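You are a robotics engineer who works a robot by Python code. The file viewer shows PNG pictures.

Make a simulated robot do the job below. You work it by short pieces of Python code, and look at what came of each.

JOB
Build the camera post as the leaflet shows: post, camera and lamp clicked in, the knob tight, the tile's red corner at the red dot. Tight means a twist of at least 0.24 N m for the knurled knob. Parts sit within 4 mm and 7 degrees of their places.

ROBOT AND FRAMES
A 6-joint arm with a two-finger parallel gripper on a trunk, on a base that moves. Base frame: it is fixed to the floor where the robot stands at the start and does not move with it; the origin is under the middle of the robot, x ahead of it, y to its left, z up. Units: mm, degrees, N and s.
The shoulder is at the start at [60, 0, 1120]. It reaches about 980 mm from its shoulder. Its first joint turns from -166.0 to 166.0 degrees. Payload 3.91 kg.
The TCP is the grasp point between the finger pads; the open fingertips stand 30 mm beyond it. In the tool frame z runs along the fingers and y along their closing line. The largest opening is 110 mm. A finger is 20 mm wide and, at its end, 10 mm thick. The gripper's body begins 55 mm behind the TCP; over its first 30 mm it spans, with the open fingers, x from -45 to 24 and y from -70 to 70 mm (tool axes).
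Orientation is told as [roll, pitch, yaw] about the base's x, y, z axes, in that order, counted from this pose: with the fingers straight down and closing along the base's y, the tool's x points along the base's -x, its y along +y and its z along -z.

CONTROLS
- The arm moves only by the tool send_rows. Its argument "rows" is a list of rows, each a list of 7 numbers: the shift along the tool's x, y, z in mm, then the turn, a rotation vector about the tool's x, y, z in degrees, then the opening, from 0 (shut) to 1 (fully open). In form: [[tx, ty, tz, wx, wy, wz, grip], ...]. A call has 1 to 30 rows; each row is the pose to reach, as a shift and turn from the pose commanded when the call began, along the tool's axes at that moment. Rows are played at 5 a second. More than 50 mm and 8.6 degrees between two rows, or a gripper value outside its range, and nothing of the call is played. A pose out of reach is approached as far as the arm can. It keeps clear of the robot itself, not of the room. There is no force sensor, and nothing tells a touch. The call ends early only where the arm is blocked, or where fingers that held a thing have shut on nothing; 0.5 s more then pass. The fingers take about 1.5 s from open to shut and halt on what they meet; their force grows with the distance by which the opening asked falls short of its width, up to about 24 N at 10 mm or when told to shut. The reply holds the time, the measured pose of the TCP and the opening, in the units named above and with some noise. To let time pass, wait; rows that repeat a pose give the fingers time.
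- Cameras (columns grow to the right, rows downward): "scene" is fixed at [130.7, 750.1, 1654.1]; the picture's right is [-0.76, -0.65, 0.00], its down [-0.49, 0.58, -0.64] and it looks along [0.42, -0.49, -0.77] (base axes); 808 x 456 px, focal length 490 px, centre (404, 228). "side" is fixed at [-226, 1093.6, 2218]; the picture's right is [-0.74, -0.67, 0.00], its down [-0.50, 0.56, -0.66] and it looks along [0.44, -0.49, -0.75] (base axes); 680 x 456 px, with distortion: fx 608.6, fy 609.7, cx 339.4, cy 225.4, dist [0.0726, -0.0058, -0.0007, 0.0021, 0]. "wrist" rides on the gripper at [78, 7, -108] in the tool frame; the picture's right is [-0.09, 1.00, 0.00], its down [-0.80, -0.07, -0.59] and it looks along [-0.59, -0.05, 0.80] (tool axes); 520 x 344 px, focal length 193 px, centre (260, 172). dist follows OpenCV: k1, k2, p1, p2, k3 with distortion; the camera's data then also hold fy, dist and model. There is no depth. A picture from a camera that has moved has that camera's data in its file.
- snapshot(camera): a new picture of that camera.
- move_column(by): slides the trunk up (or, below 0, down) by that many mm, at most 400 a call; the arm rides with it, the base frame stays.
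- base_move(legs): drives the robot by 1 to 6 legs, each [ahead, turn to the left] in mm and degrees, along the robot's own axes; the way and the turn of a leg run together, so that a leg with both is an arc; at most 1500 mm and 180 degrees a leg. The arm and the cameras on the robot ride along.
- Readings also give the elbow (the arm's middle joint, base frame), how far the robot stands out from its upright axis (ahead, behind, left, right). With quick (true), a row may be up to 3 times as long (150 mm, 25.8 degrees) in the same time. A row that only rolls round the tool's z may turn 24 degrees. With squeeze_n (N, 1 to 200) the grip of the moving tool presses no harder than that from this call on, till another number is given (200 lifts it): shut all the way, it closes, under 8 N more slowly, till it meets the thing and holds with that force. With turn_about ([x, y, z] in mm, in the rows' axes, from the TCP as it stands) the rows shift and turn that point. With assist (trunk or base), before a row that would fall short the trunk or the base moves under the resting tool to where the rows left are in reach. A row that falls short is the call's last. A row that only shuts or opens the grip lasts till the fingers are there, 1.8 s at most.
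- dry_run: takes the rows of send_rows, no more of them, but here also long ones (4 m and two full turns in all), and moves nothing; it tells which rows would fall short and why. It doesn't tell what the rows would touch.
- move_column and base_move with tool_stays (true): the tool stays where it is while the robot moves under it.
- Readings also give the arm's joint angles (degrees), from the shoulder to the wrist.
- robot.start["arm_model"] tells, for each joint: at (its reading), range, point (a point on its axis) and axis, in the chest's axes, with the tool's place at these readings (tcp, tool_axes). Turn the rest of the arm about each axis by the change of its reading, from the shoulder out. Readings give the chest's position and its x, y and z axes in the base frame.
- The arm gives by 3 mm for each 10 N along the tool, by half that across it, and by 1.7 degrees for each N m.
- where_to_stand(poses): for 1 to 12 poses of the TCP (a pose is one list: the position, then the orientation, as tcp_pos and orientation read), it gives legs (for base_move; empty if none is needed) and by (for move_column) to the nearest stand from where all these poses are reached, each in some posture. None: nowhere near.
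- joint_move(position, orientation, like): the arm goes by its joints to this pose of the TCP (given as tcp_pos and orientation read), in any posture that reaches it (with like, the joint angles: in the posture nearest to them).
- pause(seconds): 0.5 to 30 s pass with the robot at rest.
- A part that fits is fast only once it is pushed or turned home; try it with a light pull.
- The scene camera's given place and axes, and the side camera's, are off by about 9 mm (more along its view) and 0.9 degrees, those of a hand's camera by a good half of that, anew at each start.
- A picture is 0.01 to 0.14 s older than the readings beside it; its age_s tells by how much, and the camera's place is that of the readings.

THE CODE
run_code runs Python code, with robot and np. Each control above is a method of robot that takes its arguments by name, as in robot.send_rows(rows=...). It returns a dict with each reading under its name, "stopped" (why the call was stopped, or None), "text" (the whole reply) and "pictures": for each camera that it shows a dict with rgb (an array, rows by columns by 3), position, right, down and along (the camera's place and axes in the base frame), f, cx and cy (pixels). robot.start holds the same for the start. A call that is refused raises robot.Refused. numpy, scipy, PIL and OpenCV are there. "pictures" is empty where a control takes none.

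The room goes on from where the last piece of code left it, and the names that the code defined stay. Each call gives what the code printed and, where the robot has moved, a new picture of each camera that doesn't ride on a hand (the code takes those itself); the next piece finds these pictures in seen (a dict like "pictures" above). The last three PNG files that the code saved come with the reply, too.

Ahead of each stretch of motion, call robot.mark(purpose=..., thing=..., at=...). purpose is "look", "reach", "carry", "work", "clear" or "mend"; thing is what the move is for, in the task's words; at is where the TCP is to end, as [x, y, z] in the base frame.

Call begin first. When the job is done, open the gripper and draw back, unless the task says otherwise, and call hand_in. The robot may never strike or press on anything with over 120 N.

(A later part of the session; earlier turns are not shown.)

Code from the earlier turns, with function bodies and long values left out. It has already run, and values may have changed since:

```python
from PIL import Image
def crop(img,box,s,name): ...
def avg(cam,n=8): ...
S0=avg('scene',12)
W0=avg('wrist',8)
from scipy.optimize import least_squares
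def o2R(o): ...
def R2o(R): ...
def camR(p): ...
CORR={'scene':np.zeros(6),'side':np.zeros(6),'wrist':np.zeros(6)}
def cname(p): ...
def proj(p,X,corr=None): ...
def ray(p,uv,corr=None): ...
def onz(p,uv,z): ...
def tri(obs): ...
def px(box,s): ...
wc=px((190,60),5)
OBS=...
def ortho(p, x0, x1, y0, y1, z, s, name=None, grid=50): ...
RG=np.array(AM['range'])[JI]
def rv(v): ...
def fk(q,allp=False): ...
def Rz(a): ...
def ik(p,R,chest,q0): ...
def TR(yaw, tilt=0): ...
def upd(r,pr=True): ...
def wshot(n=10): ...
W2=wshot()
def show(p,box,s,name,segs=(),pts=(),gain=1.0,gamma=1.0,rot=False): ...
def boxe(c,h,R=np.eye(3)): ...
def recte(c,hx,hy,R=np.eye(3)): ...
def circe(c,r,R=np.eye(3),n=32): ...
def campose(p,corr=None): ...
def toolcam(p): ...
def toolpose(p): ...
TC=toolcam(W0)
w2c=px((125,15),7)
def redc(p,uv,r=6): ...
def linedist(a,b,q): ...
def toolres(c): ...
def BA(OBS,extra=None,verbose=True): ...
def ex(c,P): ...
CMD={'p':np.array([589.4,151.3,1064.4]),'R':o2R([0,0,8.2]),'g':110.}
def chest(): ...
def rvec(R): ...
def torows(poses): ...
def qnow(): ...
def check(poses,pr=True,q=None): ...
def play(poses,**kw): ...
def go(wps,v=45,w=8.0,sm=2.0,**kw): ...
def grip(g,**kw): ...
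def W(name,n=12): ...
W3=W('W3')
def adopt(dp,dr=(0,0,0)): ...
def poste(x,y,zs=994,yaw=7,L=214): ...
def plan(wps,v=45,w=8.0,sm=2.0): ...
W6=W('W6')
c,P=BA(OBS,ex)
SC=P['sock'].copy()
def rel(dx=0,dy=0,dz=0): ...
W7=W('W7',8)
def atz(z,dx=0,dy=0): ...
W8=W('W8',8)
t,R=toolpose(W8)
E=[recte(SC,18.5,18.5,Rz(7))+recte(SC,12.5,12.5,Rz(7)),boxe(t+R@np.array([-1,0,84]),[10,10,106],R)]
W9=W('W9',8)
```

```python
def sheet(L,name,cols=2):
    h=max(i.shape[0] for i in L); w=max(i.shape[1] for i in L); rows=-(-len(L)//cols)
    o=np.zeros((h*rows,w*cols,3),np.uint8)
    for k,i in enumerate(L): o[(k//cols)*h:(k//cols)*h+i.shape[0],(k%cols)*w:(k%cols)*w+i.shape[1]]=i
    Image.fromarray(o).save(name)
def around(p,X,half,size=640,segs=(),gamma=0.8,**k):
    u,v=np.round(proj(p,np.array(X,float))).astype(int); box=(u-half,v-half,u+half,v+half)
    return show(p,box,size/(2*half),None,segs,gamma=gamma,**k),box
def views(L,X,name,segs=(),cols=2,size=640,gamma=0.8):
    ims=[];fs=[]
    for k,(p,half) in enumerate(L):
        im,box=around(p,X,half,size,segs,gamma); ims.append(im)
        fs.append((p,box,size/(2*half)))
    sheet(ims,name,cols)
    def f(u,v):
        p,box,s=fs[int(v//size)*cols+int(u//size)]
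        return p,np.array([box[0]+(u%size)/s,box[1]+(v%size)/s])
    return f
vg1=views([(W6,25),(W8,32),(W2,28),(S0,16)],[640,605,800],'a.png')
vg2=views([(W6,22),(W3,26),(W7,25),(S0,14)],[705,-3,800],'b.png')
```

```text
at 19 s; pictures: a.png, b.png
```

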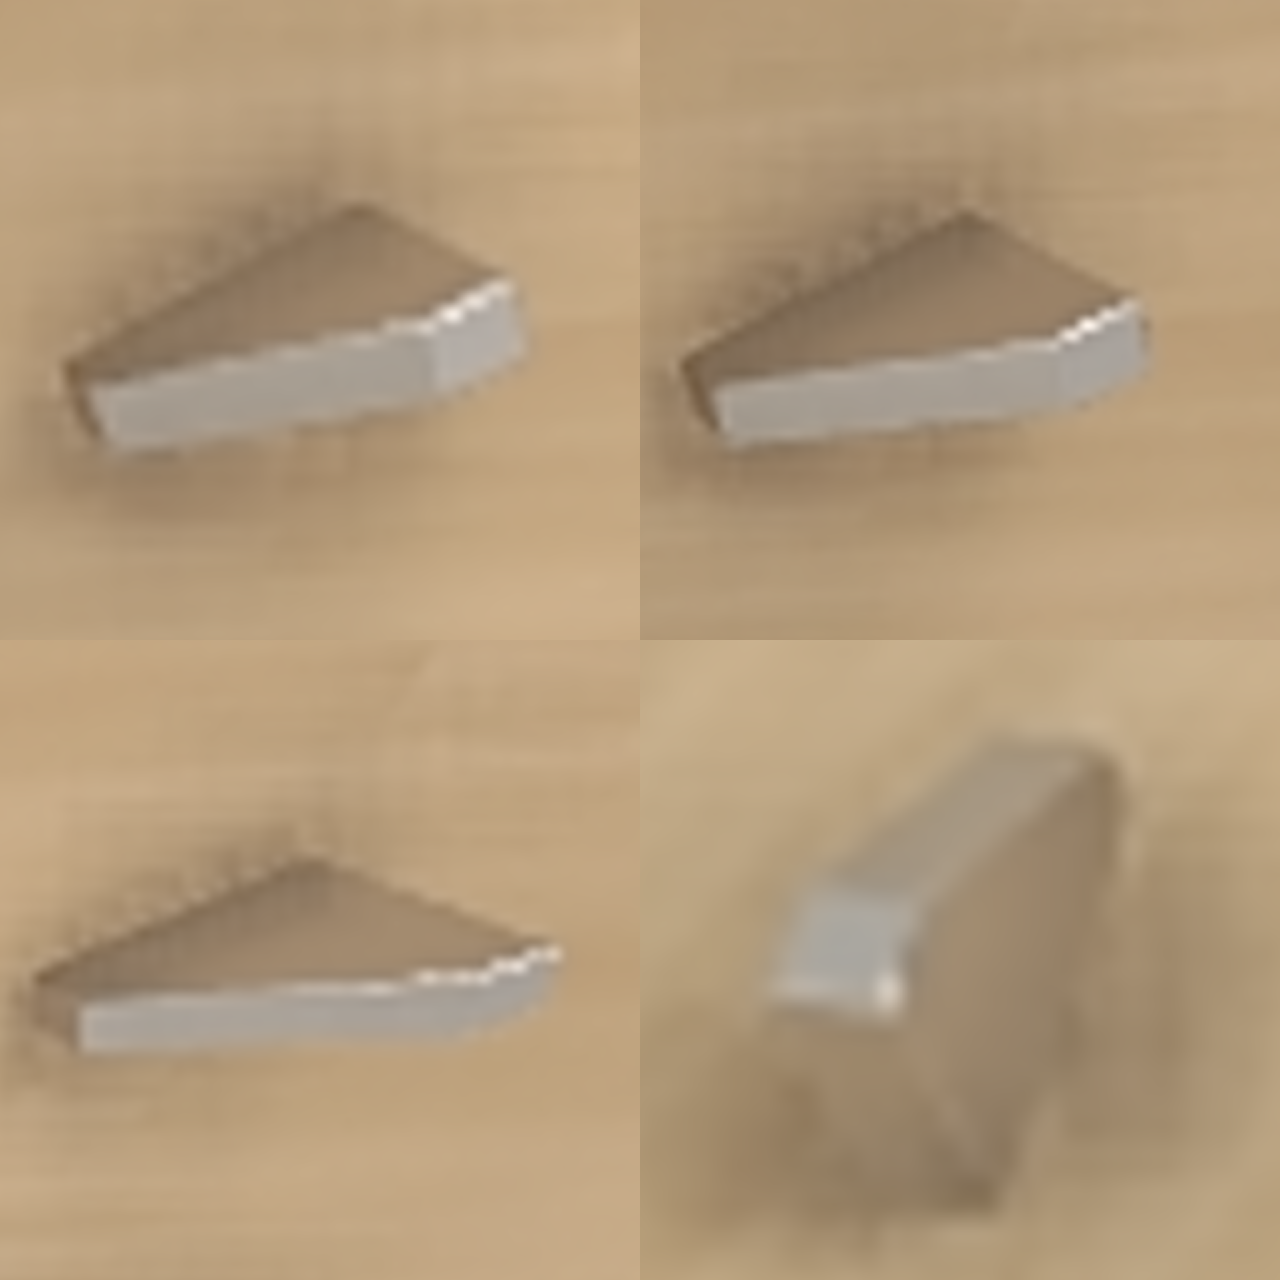

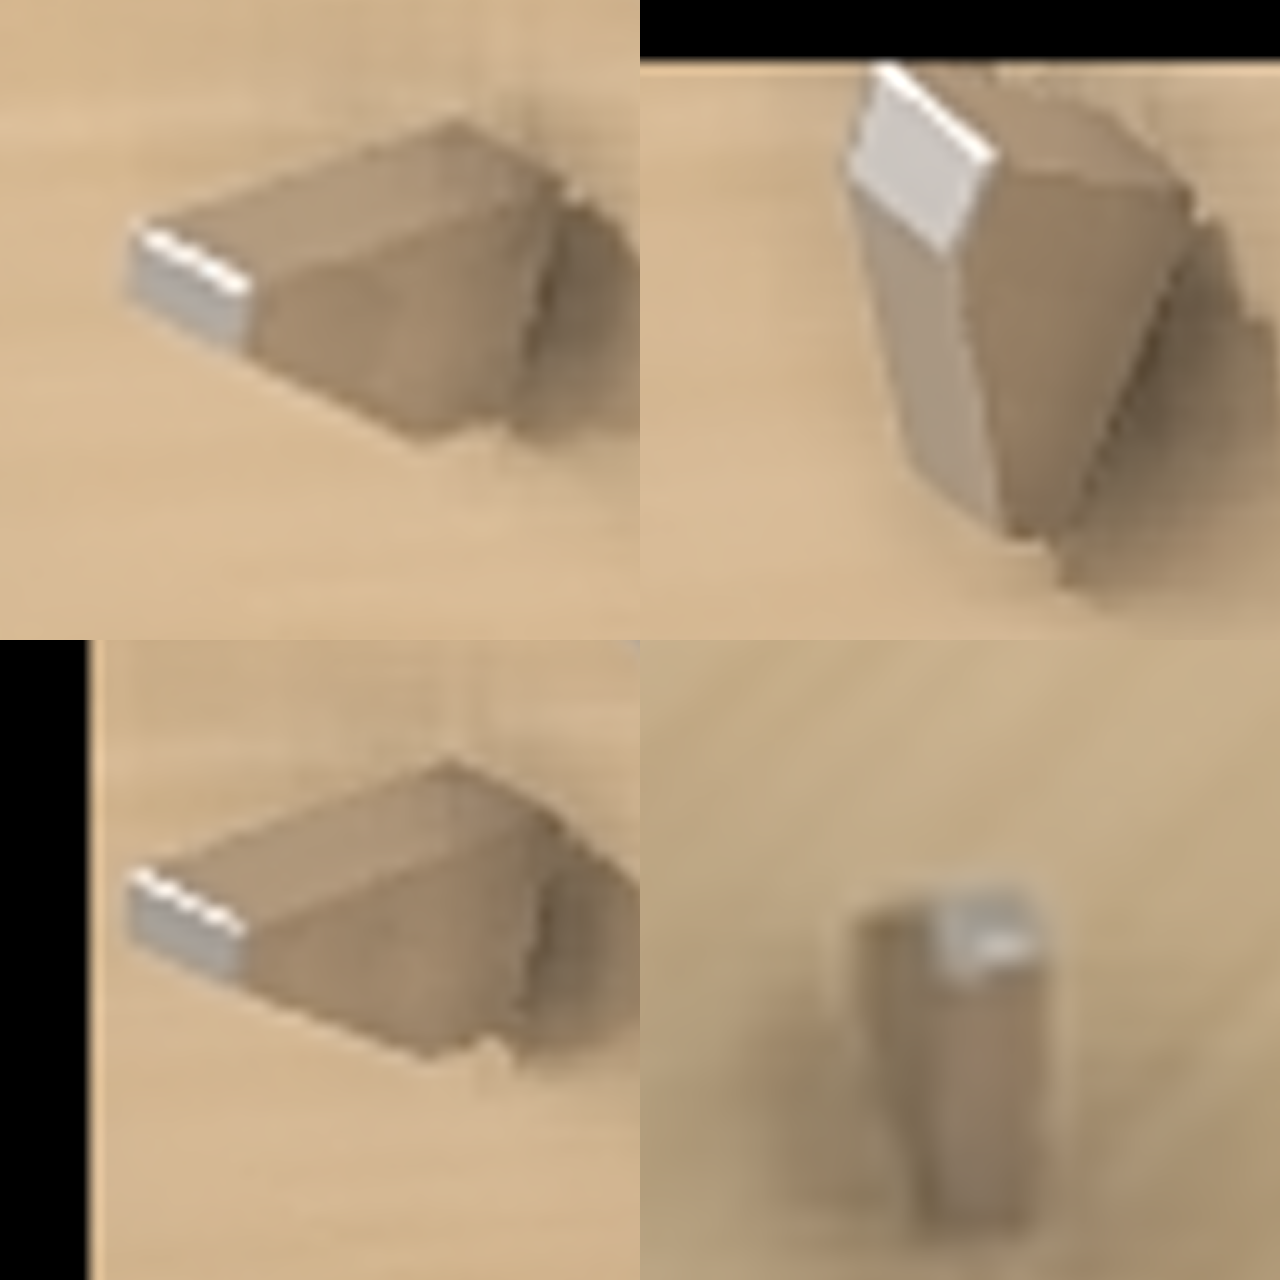

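```python
def gpt(k,sg,dim):
    L,H,t0,h0,th=dim
    s,z=[(0,0),(L,0),(L,h0),(t0,H),(0,H)][k]; return np.array([s,sg*th/2,z])
o1=[(0,-1,vg1(360,203)),(1,-1,vg1(62,368)),(2,-1,vg1(92,392)),(2,1,vg1(112,460)),(4,-1,vg1(513,277)),(4,1,vg1(529,348)),(3,-1,vg1(424,322)),(3,1,vg1(440,392)),
(0,-1,vg1(968,209)),(1,-1,vg1(680,364)),(2,-1,vg1(715,390)),(2,1,vg1(732,448)),(4,-1,vg1(1141,298)),(4,1,vg1(1150,368)),
(0,-1,vg1(308,853)),(1,-1,vg1(30,980)),(2,-1,vg1(78,1006)),(2,1,vg1(80,1053)),(4,-1,vg1(566,946)),
(4,-1,vg1(898,1016)),(4,1,vg1(775,997)),(2,-1,vg1(1105,748)),(0,-1,vg1(992,1212))]
o2=[(0,-1,vg2(456,120)),(0,1,vg2(563,180)),(4,-1,vg2(133,221)),(4,1,vg2(253,286)),(3,1,vg2(243,352)),(3,-1,vg2(125,288)),(2,1,vg2(425,446)),(1,1,vg2(508,420)),
(0,1,vg2(1194,192)),(4,1,vg2(1001,153)),(3,1,vg2(947,257)),(3,-1,vg2(843,172)),(2,1,vg2(1005,538)),(2,-1,vg2(915,470)),(1,1,vg2(1058,540)),
(0,-1,vg2(450,758)),(0,1,vg2(564,820)),(4,-1,vg2(126,869)),(4,1,vg2(248,930)),(2,1,vg2(432,1060)),(0,1,vg2(925,1235)),(0,-1,vg2(1030,1228)),(4,-1,vg2(1045,955))]
def fg(x):
    r=[]
    for o,ps in((o1,x[0:3]),(o2,x[3:6])):
        for k,sg,(p,uv) in o: r.append(proj(p,np.array([ps[0],ps[1],x[6]])+Rz(ps[2])@gpt(k,sg,x[7:]))-uv)
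    return np.concatenate(r)
s=least_squares(fg,[630,617,-55,688,12,-35,780,44,40,10,10,12]); print(s.x,np.std(s.fun))
G1=s.x[:3];G2=s.x[3:6];GD=s.x[7:]
def gus(o,R,dim=None):
    dim=GD if dim is None else dim; E=[]
    for k in range(5):
        for sg in(-1,1): E.append((o+R@gpt(k,sg,dim),o+R@gpt((k+1)%5,sg,dim)))
        E.append((o+R@gpt(k,1,dim),o+R@gpt(k,-1,dim)))
    return E
print(np.linalg.norm(P['slotR']-P['slotL']),(P['slotR']+P['slotL'])/2)
def tryp(name,p,R):
    az=np.degrees(np.arctan2(p[1]-157,p[0]-220)); yaw=R2o(R)[2]
    best=[]
    for q6 in (az-yaw,az-yaw-360,az-yaw+360):
        if abs(q6)>250: continue
        q,e=ik(p,R,chest(),np.array([8-az,30,110,0,45,q6])); best.append((q.round(),round(e,1),bool((q>RG[:,0]).all() and (q<RG[:,1]).all())))
    print(name,best)
for tl in(-35,):
    tryp('g2 pick',[712,-5,825],TR(-36,tl)); tryp('R place',[626,368,835],TR(-83,tl)); tryp('g1 pick',[645,595,825],TR(-58,tl)); tryp('L place',[614,463,835],TR(97,tl))
for tl in(25,):
    tryp('g2 pick',[712,-5,825],TR(144,tl)); tryp('R place',[626,368,835],TR(97,tl)); tryp('g1 pick',[645,595,825],TR(122,tl)); tryp('L place',[614,463,835],TR(-83,tl))
tryp('sp pick',[772,80,815],TR(-90,-48)); tryp('sp place',[622,400,875],TR(-83,-48)); tryp('sp over',[622,400,1075],TR(-83,-48))
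tryp('blue pick',[515,-45,812],TR(19,25)); tryp('blue place',[570,410,910],TR(7,25)); tryp('blue over',[570,410,1070],TR(7,25))
tryp('cam pick',[922,-18,820],TR(-15,-20)); tryp('cam place',[530,405,940],TR(187,-20));
```

```text
[633.03 618.15 -54.43 688.45  12.44 -38.81 778.67  44.5   42.44  10.7   11.56  11.28] 0.4674891780817135
127.4707374927224 [620.21 415.48 798.53]
g2 pick [(array([30., 64., 79.,  9., 72.,  9.]), np.float64(0.0), True)]
R place [(array([ -5.,  48., 121.,  80.,  35.,  19.]), np.float64(0.0), True), (array([  -5.,   48.,  121.,   80.,   35., -341.]), np.float64(0.0), False)]
g1 pick [(array([-27.,  60.,  88.,  54.,  45.,  49.]), np.float64(0.0), True)]
L place [(array([-40.,  57.,  94., -31.,  58., -26.]), np.float64(0.0), True)]
g2 pick [(array([  29.,   59.,   87.,    7.,   59., -170.]), np.float64(0.0), True), (array([ 29.,  59.,  87.,   7.,  59., 190.]), np.float64(0.0), False)]
R place [(array([  -9.,   46.,  121.,   71.,   26., -149.]), np.float64(0.0), True)]
g1 pick [(array([ -30.,   58.,   88.,   42.,   39., -119.]), np.float64(0.0), True)]
L place [(array([-37.,  53.,  99., -27.,  47., 150.]), np.float64(0.0), True), (array([ -37.,   53.,   99.,  -27.,   47., -210.]), np.float64(0.0), False)]
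sp pick [(array([31., 65., 84., 50., 64., 31.]), np.float64(0.0), True)]
sp place [(array([ -4.,  47., 121.,  85.,  48.,  16.]), np.float64(0.0), True), (array([  -4.,   47.,  121.,   85.,   48., -344.]), np.float64(0.0), False)]
sp over [(array([ -4.,  20., 122.,  64.,  55.,  48.]), np.float64(0.0), True), (array([  -4.,   20.,  122.,   64.,   55., -312.]), np.float64(0.0), False)]
blue pick [(array([ 55.,  46., 140., -56., -28., -12.]), np.float64(0.0), True)]
blue place [(array([-34.,  30., 136.,  64., -16., -30.]), np.float64(0.0), True)]
blue over [(array([-34.,   7., 132., -37.,  24.,  67.]), np.float64(0.0), True)]
cam pick [(array([22., 92., 11.,  0., 93.,  1.]), np.float64(19.5), True)]
cam place [(array([-37.,  23., 139., -82.,  12., 298.]), np.float64(0.0), False), (array([-37.,  23., 139., -82.,  12., -62.]), np.float64(0.0), True)]
at 19 s; pictures: none, as the robot has not moved
```

```python
ZT=779.5; PC=np.array([620.5,415.3,0]); ZP=788.5
def tcpf(tip,R): return np.array(tip,float)-30*R[:,2]
GT=np.array([16,0,19.5])
R=TR(G2[2],-33); tip=np.array([G2[0],G2[1],ZT])+Rz(G2[2])@GT; pg=tcpf(tip,R)
robot.mark(purpose='clear',thing='post',at=[620,414,1066])
play([(atz(980),CMD['R'],36)])
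robot.mark(purpose='reach',thing='gusset',at=pg.tolist())
go([(atz(1066),None,36,35),([632,370,1078],TR(2,-3)),(pg+[-10,50,130],R),(pg+[0,0,38],R,34,30)])
W10=W('W10'); S10=avg('scene',3)
E=[gus(np.array([G2[0],G2[1],ZT]),Rz(G2[2]))]
show(W10,(0,0,520,344),3,'a.png'); show(W10,(200,70,320,190),9,'b.png',E,gamma=0.8)
def hand(t,R,g=30):
    tc,Rc=campose(TC)
    return boxe(t+R@np.array([-10.5,0,-70]),[34.5,70,15],R)+boxe(t+R@(tc-Rc[:,2]*17),[22,15,18],R@Rc)+boxe(t+R@np.array([0,g/2+5,0]),[10,5,30],R)+boxe(t+R@np.array([0,-g/2-5,0]),[10,5,30],R)
t,R_=toolpose(W10); t0,R0_=toolpose(W0)
sheet([around(S10,t-60*R_[:,2],55,700,[hand(t,R_,34)])[0],around(S0,t0-60*R0_[:,2],65,700,[hand(t0,R0_,110)])[0]],'c.png')
```

```text
t 20.5 tcp [620.1, 414.5, 979.0] ori [0.1, 0.1, 6.7] open 35.7 q [-24.6, 27.9, 0.0, 114.9, 0.1, 37.3, 25.9] stopped None
   meas-cmd [ 0.7  0.2 -1. ] [ 0.09  0.11 -0.05] trunk [-545.0, 65.0]
t 24.5 tcp [713.9, -8.4, 861.6] ori [0.0, 33.0, -38.8] open 32.8 q [30.2, 58.9, 0.0, 81.5, 9.4, 71.8, 11.2] stopped None
   meas-cmd [ 0.25 -0.57 -0.56] [0.   0.   0.01] trunk [-545.0, 65.0]
   cam-derived - cmd [ 0.31  0.12 -0.41] [-0.04  0.1  -0.08]
at 25 s; pictures: scene, side, a.png, b.png, c.png
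```

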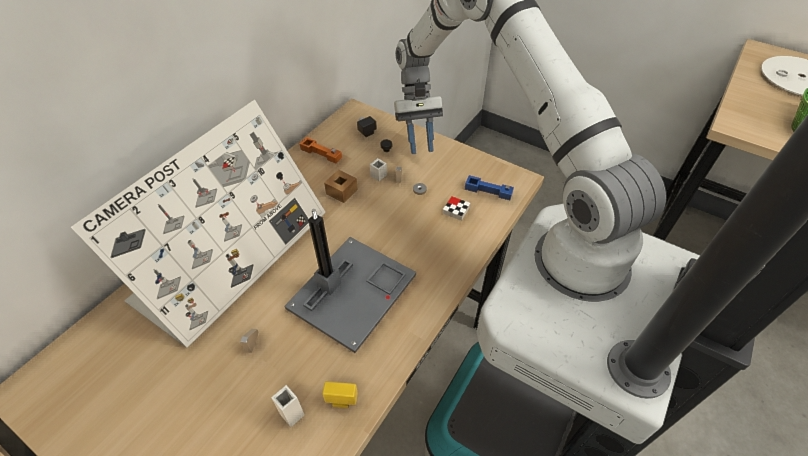

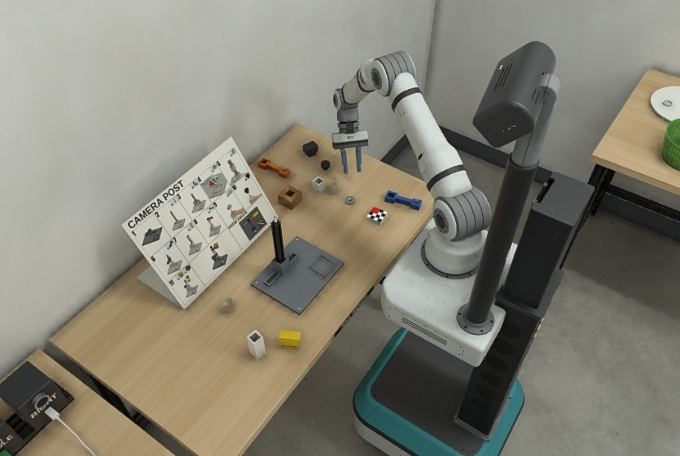

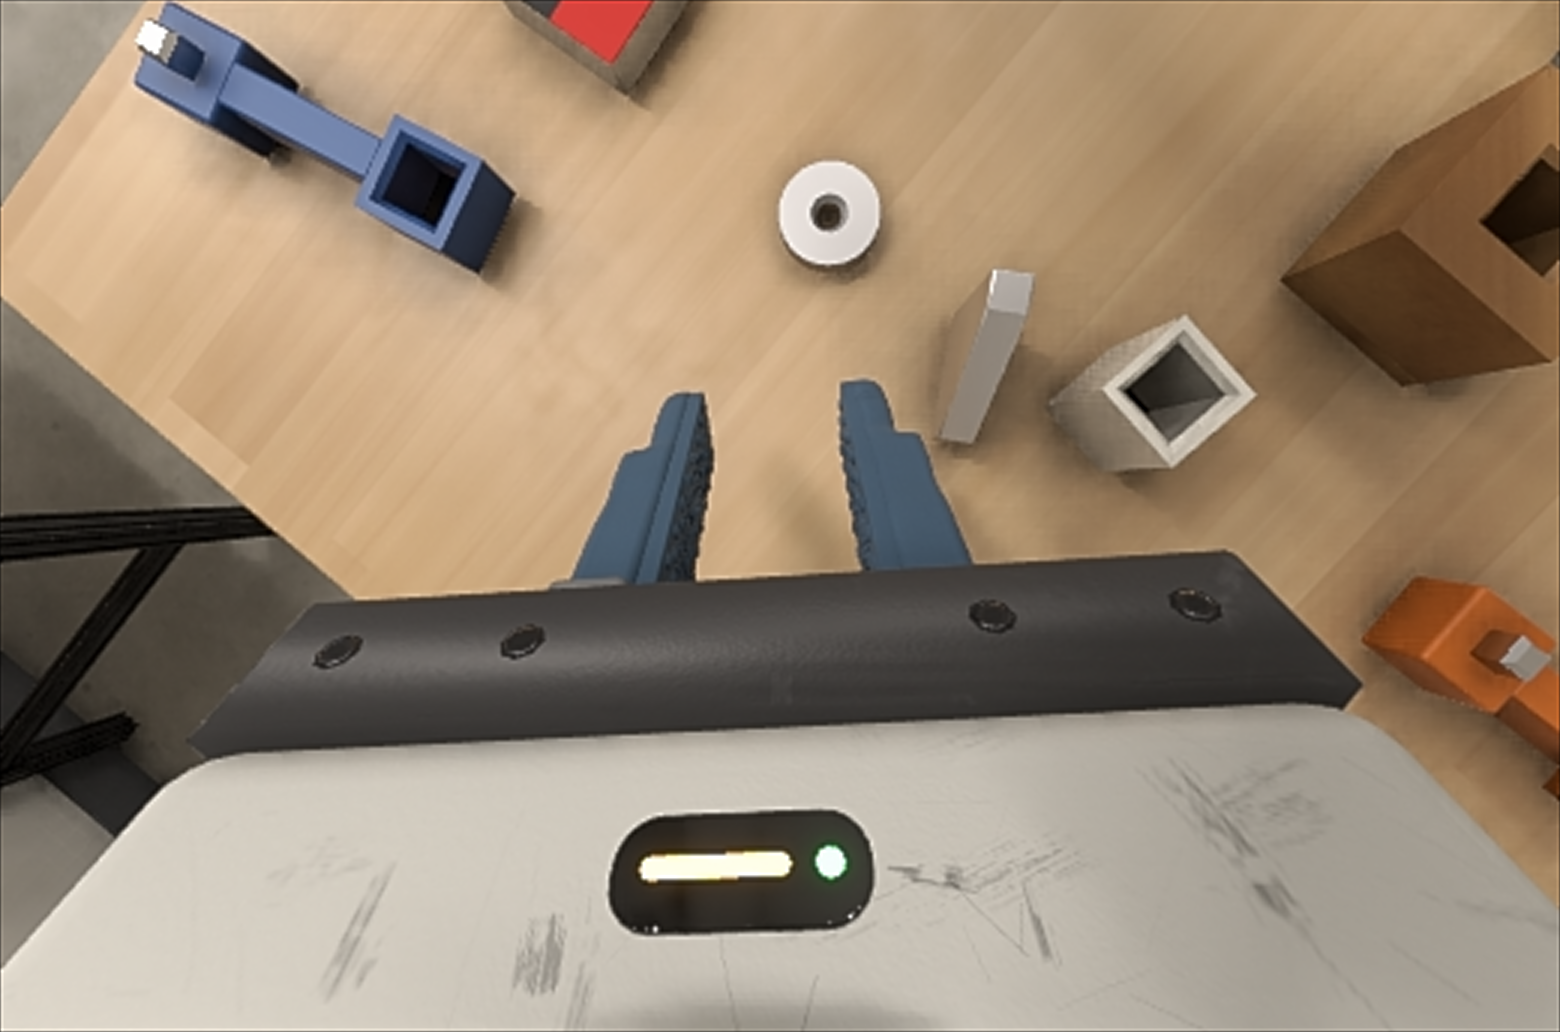

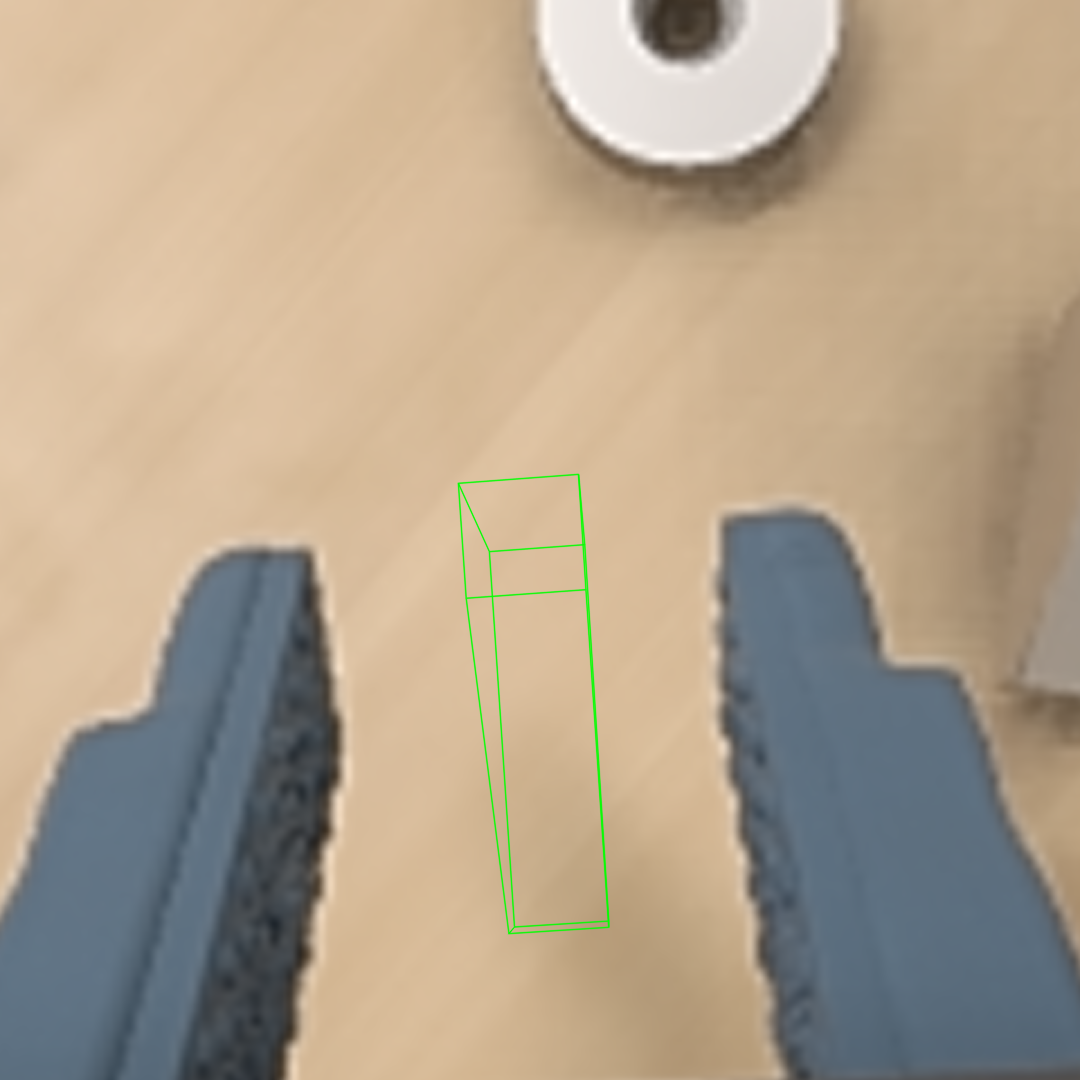

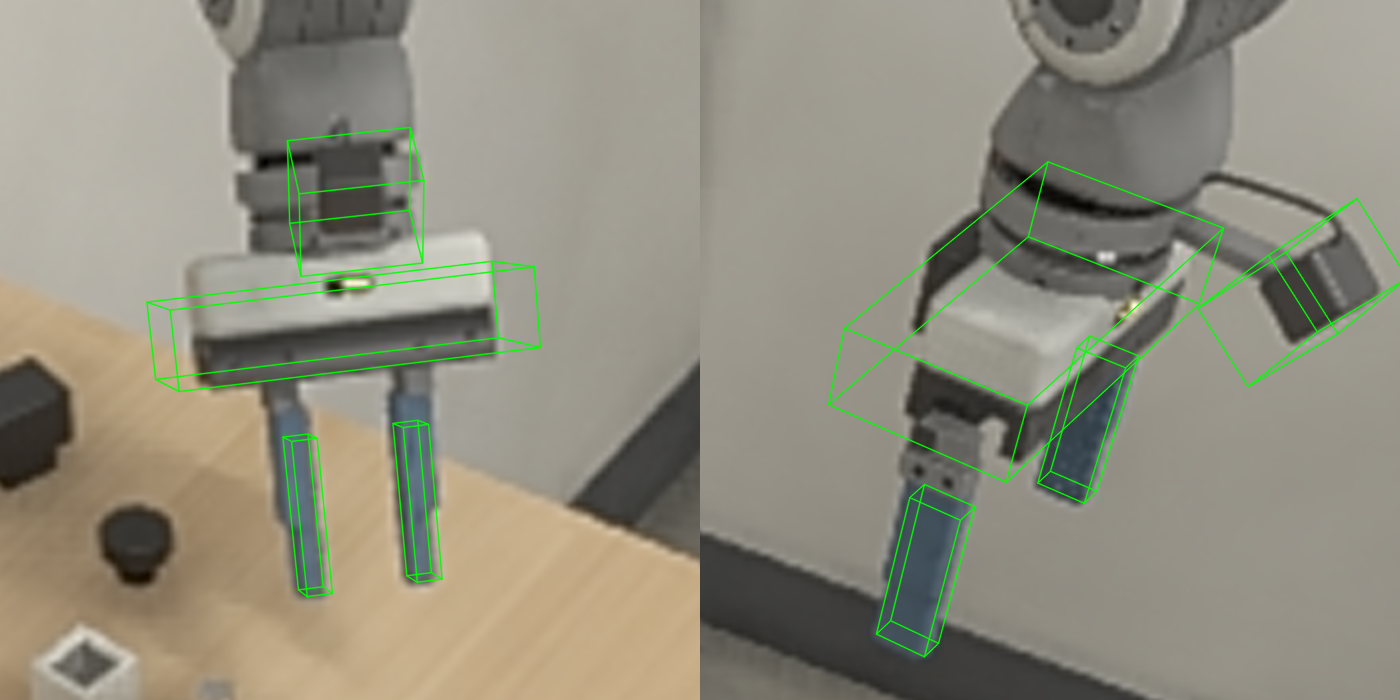

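```python
def diffimg(a,b,name):
    d=np.abs(np.asarray(a['rgb'],float)-np.asarray(b['rgb'],float)).mean(2)
    crop(np.dstack([(d*6).clip(0,255)]*3),(220,90,560,440),3,name)
diffimg(S0,S10,'c.png')
show(W10,(250,45,430,165),8,'a.png',gamma=0.9); show(W10,(35,0,235,100),8,'b.png',gamma=0.7)
```

```text
at 25 s; pictures: c.png, a.png, b.png
```

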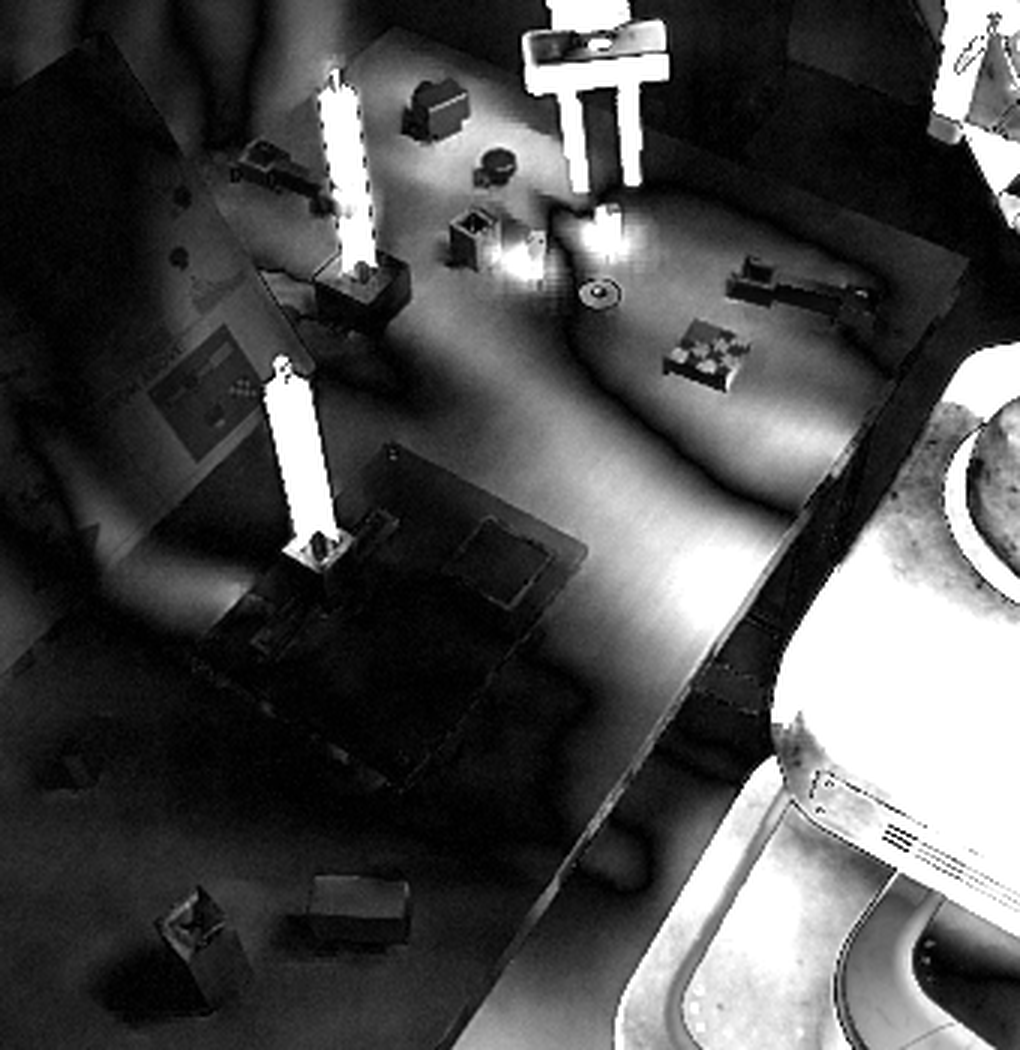

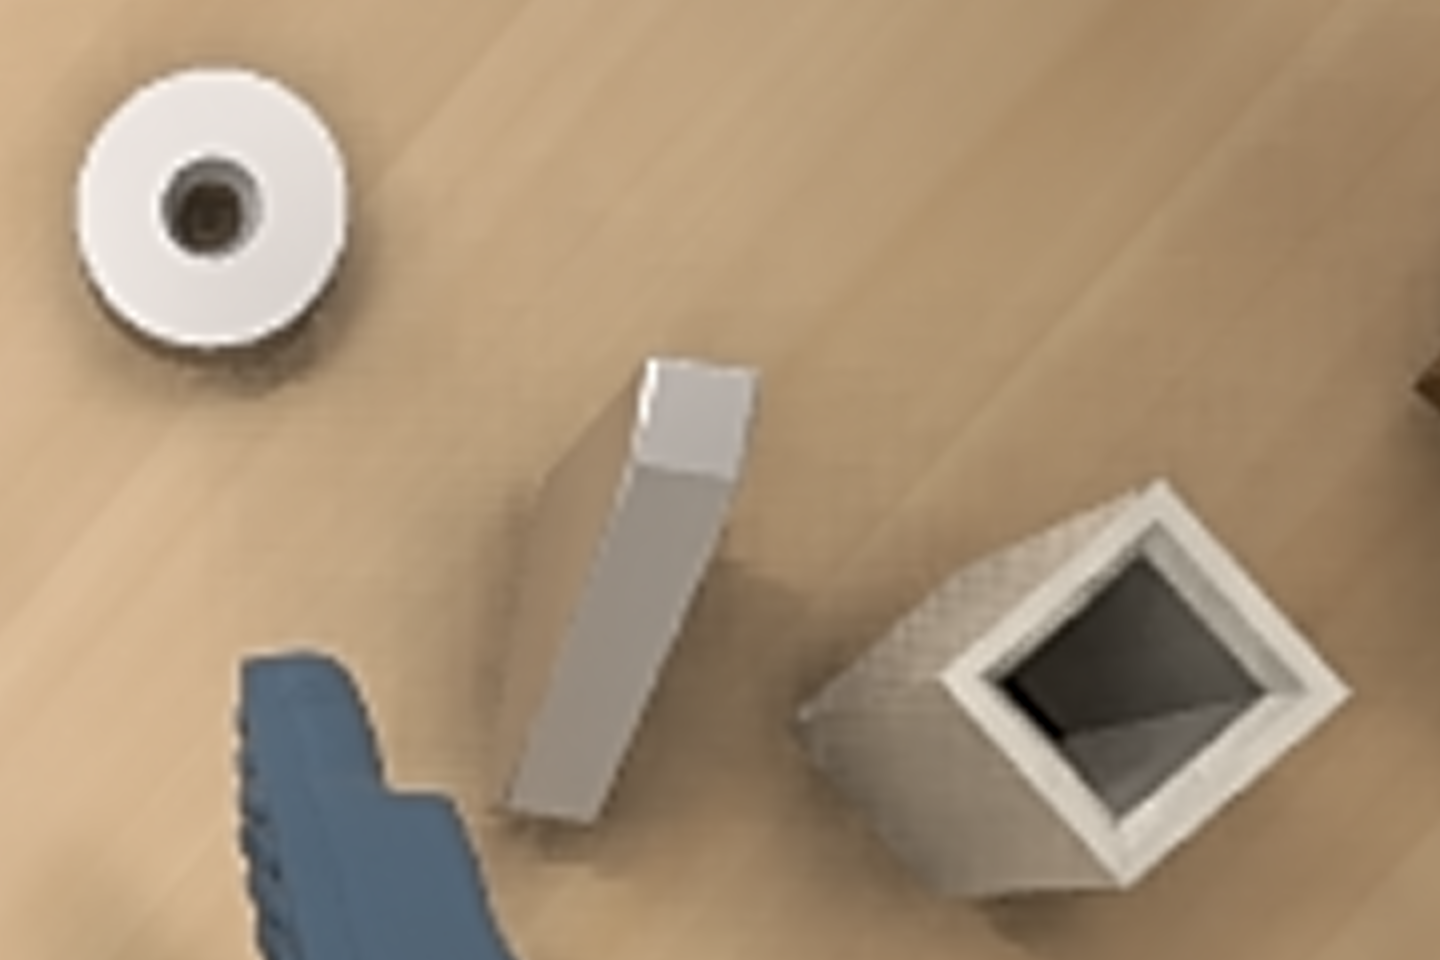

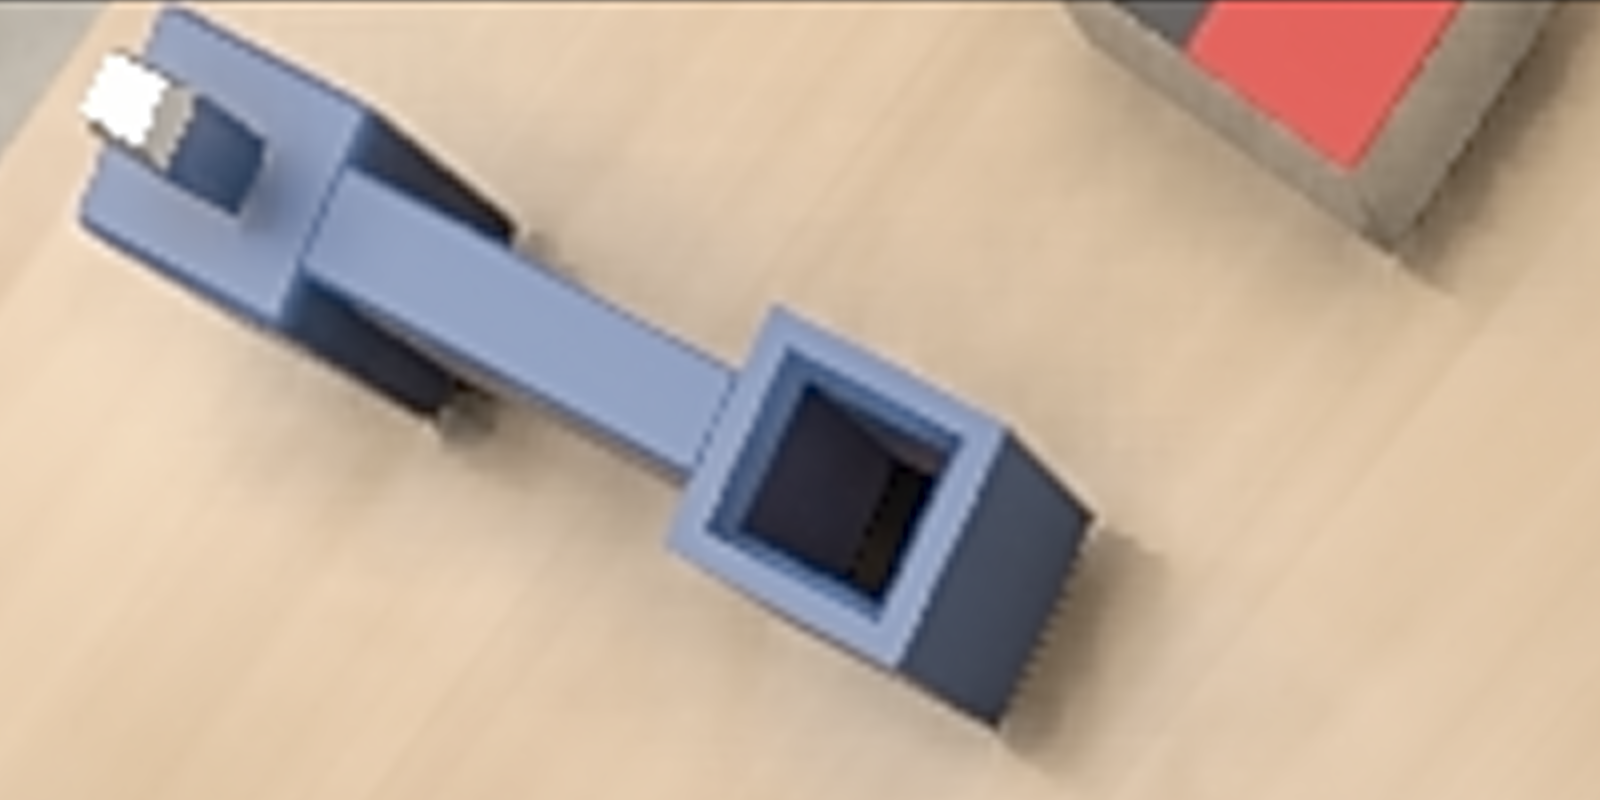

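```python
wa=px((250,45),8); wb=px((35,0),8)
def xing(a,b,c_,d):
    h=lambda p:np.r_[p,1]; x=np.cross(np.cross(h(a),h(c_)),np.cross(h(b),h(d))); return x[:2]/x[2]
OBS['washer']+=[(W10,wa(212,208))]
OBS['spS']+=[(W10,xing(wa(1160,479),wa(1354,692),wa(1128,888),wa(939,679)))]
OBS['spS_a']+=[(W10,wa(1354,692))]; OBS['spS_b']+=[(W10,wa(1128,888))]; OBS['spS_c']+=[(W10,wa(939,679))]
OBS['bluehole']+=[(W10,xing(wb(777,303),wb(1007,425),wb(897,668),wb(664,544)))]
OBS['bl1']=[(W10,wb(777,303)),(W2,w2c(196,173))]; OBS['bl3']=[(W10,wb(897,668)),(W2,w2c(160,373))]; OBS['bl4']=[(W10,wb(664,544)),(W2,w2c(76,221))]
OBS['tile_rc']=[(W10,wb(1352,175)),(W2,w2c(498,359)),(W6,np.array([44,108])/3),(W0,wc(599,445))]
OBS['hold_nr_top']+=[(W10,np.array([1397,231])/3)]
c,P=BA(OBS,ex); CORR.update(c)
def fitgus(o,x0,z=ZT,free=False):
    def f(x):
        dim=np.r_[x[3],GD[1],x[4],GD[3],x[5]] if free else GD
        return np.concatenate([proj(p,np.array([x[0],x[1],z])+Rz(x[2])@gpt(k,sg,dim))-uv for k,sg,(p,uv) in o])
    s=least_squares(f,np.r_[x0,GD[[0,2,4]]] if free else x0); print(s.x,np.std(s.fun)); return s.x
GD=np.array([44.5,42,11,11.5,11.6])
o=[(4,-1,(W10,wa(647,356))),(4,1,(W10,wa(760,371))),(3,-1,(W10,wa(630,462))),(3,1,(W10,wa(739,480))),(2,-1,(W10,wa(503,808))),(2,1,(W10,wa(596,825)))]
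fitgus(o,[720,60,-50],free=True); G2=fitgus(o,[720,60,-50])
E=[gus(np.array([G2[0],G2[1],ZT]),Rz(G2[2]))]
views([(W10,40),(S10,18)],[G2[0]+12,G2[1]-15,800],'a.png',E)
```

```text
scene [-0.93  1.36  0.75  0.18  0.03 -0.02]
side [-2.74 -2.59 -7.8  -0.34  0.09  0.52]
wrist [-0.06  5.7   8.35  0.23  0.58 -0.48]
W0 [ 0.   -0.14  0.01 -0.1   0.03 -0.03]
W1 [-0.01 -0.05  0.03  0.01  0.07 -0.05]
W10 [ 0.34  0.14 -0.06  0.01 -0.11 -0.01]
W2 [-0.12  0.24  0.27  0.09  0.02  0.08]
W3 [-0.58 -0.13 -0.38  0.02  0.07 -0.05]
W6 [ 0.28 -0.06  0.09 -0.23 -0.06  0.06]
cost 95.97957174050092 sd wrist [0.17 0.37 0.49 0.09 0.08 0.06] tool [-0.04 -0.7   0.81  0.54  0.15 -0.94 -0.26  0.59  0.04  1.3   0.1  -1.33  0.12  0.02  0.33  0.14]
pl_br [678.58 292.36 789.73] [0.63 0.51 0.83] [[-0.1, -0.2], [-0.2, -0.2], [-0.7, -0.1], [0.3, 0.6], [-0.5, -0.1], [0.3, -0.4]]
pl_fr [502.18 270.94 789.46] [0.49 0.48 0.83] [[0.0, -0.3], [-0.1, -0.6], [0.3, 0.1], [-0.2, -0.3], [0.4, -0.2]]
pl_fl [475.93 487.09 789.59] [0.64 0.65 0.83] [[-0.2, -0.1], [0.0, -0.2], [-0.2, 0.6], [-0.0, -0.2]]
pl_bl [652.39 508.53 789.66] [0.78 0.62 0.84] [[-0.3, -0.5], [0.2, -0.0], [0.3, 0.1], [-0.2, -0.2], [0.0, -0.5]]
dot [506.12 358.03 789.81] [0.55 0.52 0.83] [[-0.2, 0.3], [-0.0, 0.3], [-0.2, -0.6], [-0.0, -0.1], [-0.1, 0.3]]
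sock [619.28 415.36 838.85] [0.66 0.65 0.93] [[0.3, 0.1], [-0.2, 0.2], [0.2, 0.3], [-0.2, -0.0]]
washer [657.6   65.07 786.32] [0.5  0.43 0.79] [[-0.0, -0.1], [0.1, -0.0], [0.1, -0.2], [-0.0, -0.1], [-0.1, -0.1], [0.2, 0.1]]
tilered [562.73  52.34 794.08] [0.58 0.55 1.13] [[0.1, 0.0], [0.2, 0.1], [0.0, 0.1], [0.0, 0.1]]
bluehole [564.08 -28.01 800.46] [0.52 0.47 0.79] [[-0.3, 0.0], [0.1, 0.3], [-0.1, 0.2], [0.0, -0.1], [-0.0, -0.0]]
posttip [ 801.56  195.44 1017.29] [1.25 0.41 1.56] [[-0.7, -0.6], [-0.3, -0.3], [-0.1, -0.4]]
spS [770.75  92.35 817.9 ] [0.55 0.46 0.78] [[-0.1, -0.2], [0.1, 0.3], [-0.1, 0.3], [0.0, -0.2], [0.1, 0.1], [-0.0, -0.0]]
spL [478.88 642.63 859.05] [2.88 1.41 6.03] [[-0.0, -0.0], [0.0, 0.0]]
hold_nl_top [769.39 219.69 821.41] [0.74 0.6  1.41] [[-0.0, 0.3], [0.4, 0.5], [-0.4, -0.1]]
knobtop [820.41   5.87 802.89] [1.14 1.11 1.85] [[0.3, -0.0], [-0.1, 0.1], [0.2, 0.0]]
spS_a [786.23 107.73 817.88] [0.62 0.5  0.85] [[-0.3, 0.2], [-0.1, -0.5], [-0.2, -0.4], [0.2, 0.2]]
spS_b [785.92  77.05 818.54] [0.62 0.48 0.9 ] [[0.1, -0.1], [0.1, -0.3], [-0.0, -0.6], [0.2, 0.2]]
spS_c [755.74  77.42 817.45] [0.54 0.46 0.88] [[-0.3, -0.0], [-0.1, -0.0], [0.3, 0.8], [-0.2, -0.1]]
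hold_nr_top [777.3  164.4  816.59] [0.64 0.58 0.83] [[-0.3, -0.1], [-0.2, 0.7], [-0.2, -0.3]]
post_fl [809.8  206.21 994.51] [1.03 0.44 1.37] [[-0.1, -0.1], [-0.0, -0.0]]
post_nr [792.54 184.45 994.75] [1.09 0.42 1.63] [[0.6, 0.3], [0.1, 0.2]]
camtop [910.02 -14.39 817.78] [3.12 3.   4.25] [[0.2, -0.0], [0.1, 0.1]]
orring [987.81 134.82 798.46] [2.33 1.22 2.61] [[0.1, 0.1], [0.0, 0.1]]
g2top [690.79   8.8  821.63] [0.61 1.06 1.6 ] [[-0.0, 0.0], [-0.0, -0.0]]
leaf_br [780.53 271.77 783.48] [0.78 0.58 1.07] [[0.4, 0.2], [0.2, 0.2], [0.1, 0.0], [-0.0, -0.4], [0.1, 0.3]]
sock_nr [604.36 395.75 838.03] [0.62 0.61 1.03] [[0.5, 0.4], [-0.0, -0.2], [1.1, -0.2]]
sock_nl [600.1  431.45 839.32] [0.63 0.67 1.25] [[-0.4, 0.4], [0.3, 0.1], [0.4, 1.2]]
slotR [627.14 351.56 799.56] [0.65 0.51 1.09] [[-0.1, 0.1], [0.2, 0.4], [0.0, -0.2], [0.2, 0.3]]
slotL [611.35 477.87 799.26] [0.7  0.61 1.04] [[-0.2, -0.1], [0.0, -0.0], [-0.1, 0.0], [-0.2, 0.1]]
bl1 [543.55 -18.63 799.74] [0.59 0.5  0.92] [[-0.1, 0.0], [0.1, 0.0]]
bl3 [584.79 -37.54 800.79] [0.59 0.52 0.95] [[0.1, -0.0], [-0.2, -0.0]]
bl4 [554.59 -48.17 800.71] [0.6  0.55 0.93] [[0.1, -0.0], [-0.1, 0.0]]
tile_rc [577.28  42.89 793.92] [0.49 0.44 0.79] [[0.1, 0.0], [0.1, 0.0], [-0.1, -0.0], [-0.1, -0.0]]
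[714.43  79.25 -51.59  44.84  10.99  11.54] 0.111586653721528
[714.48  79.19 -51.6 ] 0.16663478226179787
at 25 s; pictures: a.png
```

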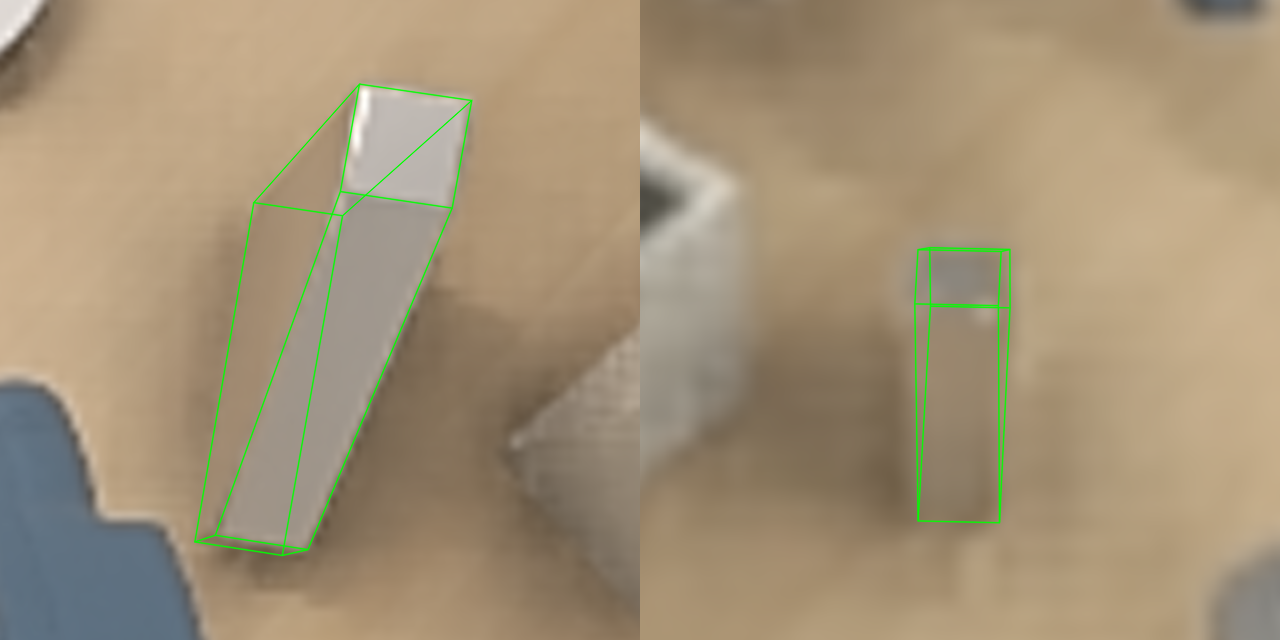

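```python
ZT=780.; ZP=789.6
R=TR(G2[2],-33); tip=np.array([G2[0],G2[1],ZT])+Rz(G2[2])@GT; pg=tcpf(tip,R)
robot.mark(purpose='reach',thing='gusset',at=pg.tolist())
go([((CMD['p']+pg+[0,0,38])/2+[0,0,6],TR(-46,-33),28),(pg+[0,0,38],R,26)],v=30)
W11=W('W11',8)
E=[gus(np.array([G2[0],G2[1],ZT]),Rz(G2[2])),hand(pg,R,26)[24:]]
show(W11,(190,70,350,190),8,'b.png',E,gamma=0.8)
```

```text
t 26.0 tcp [734.1, 53.7, 861.0] ori [-0.2, 33.0, -51.5] open 26.6 q [26.3, 57.5, 0.0, 84.8, 18.8, 67.4, 21.5] stopped None
   meas-cmd [-0.47 -0.15 -1.66] [-0.1   0.13  0.21] trunk [-545.0, 65.0]
   cam-derived - cmd [-1.59 -0.35 -1.2 ] [-0.11  0.1   0.12]
at 26 s; pictures: scene, side, b.png
```

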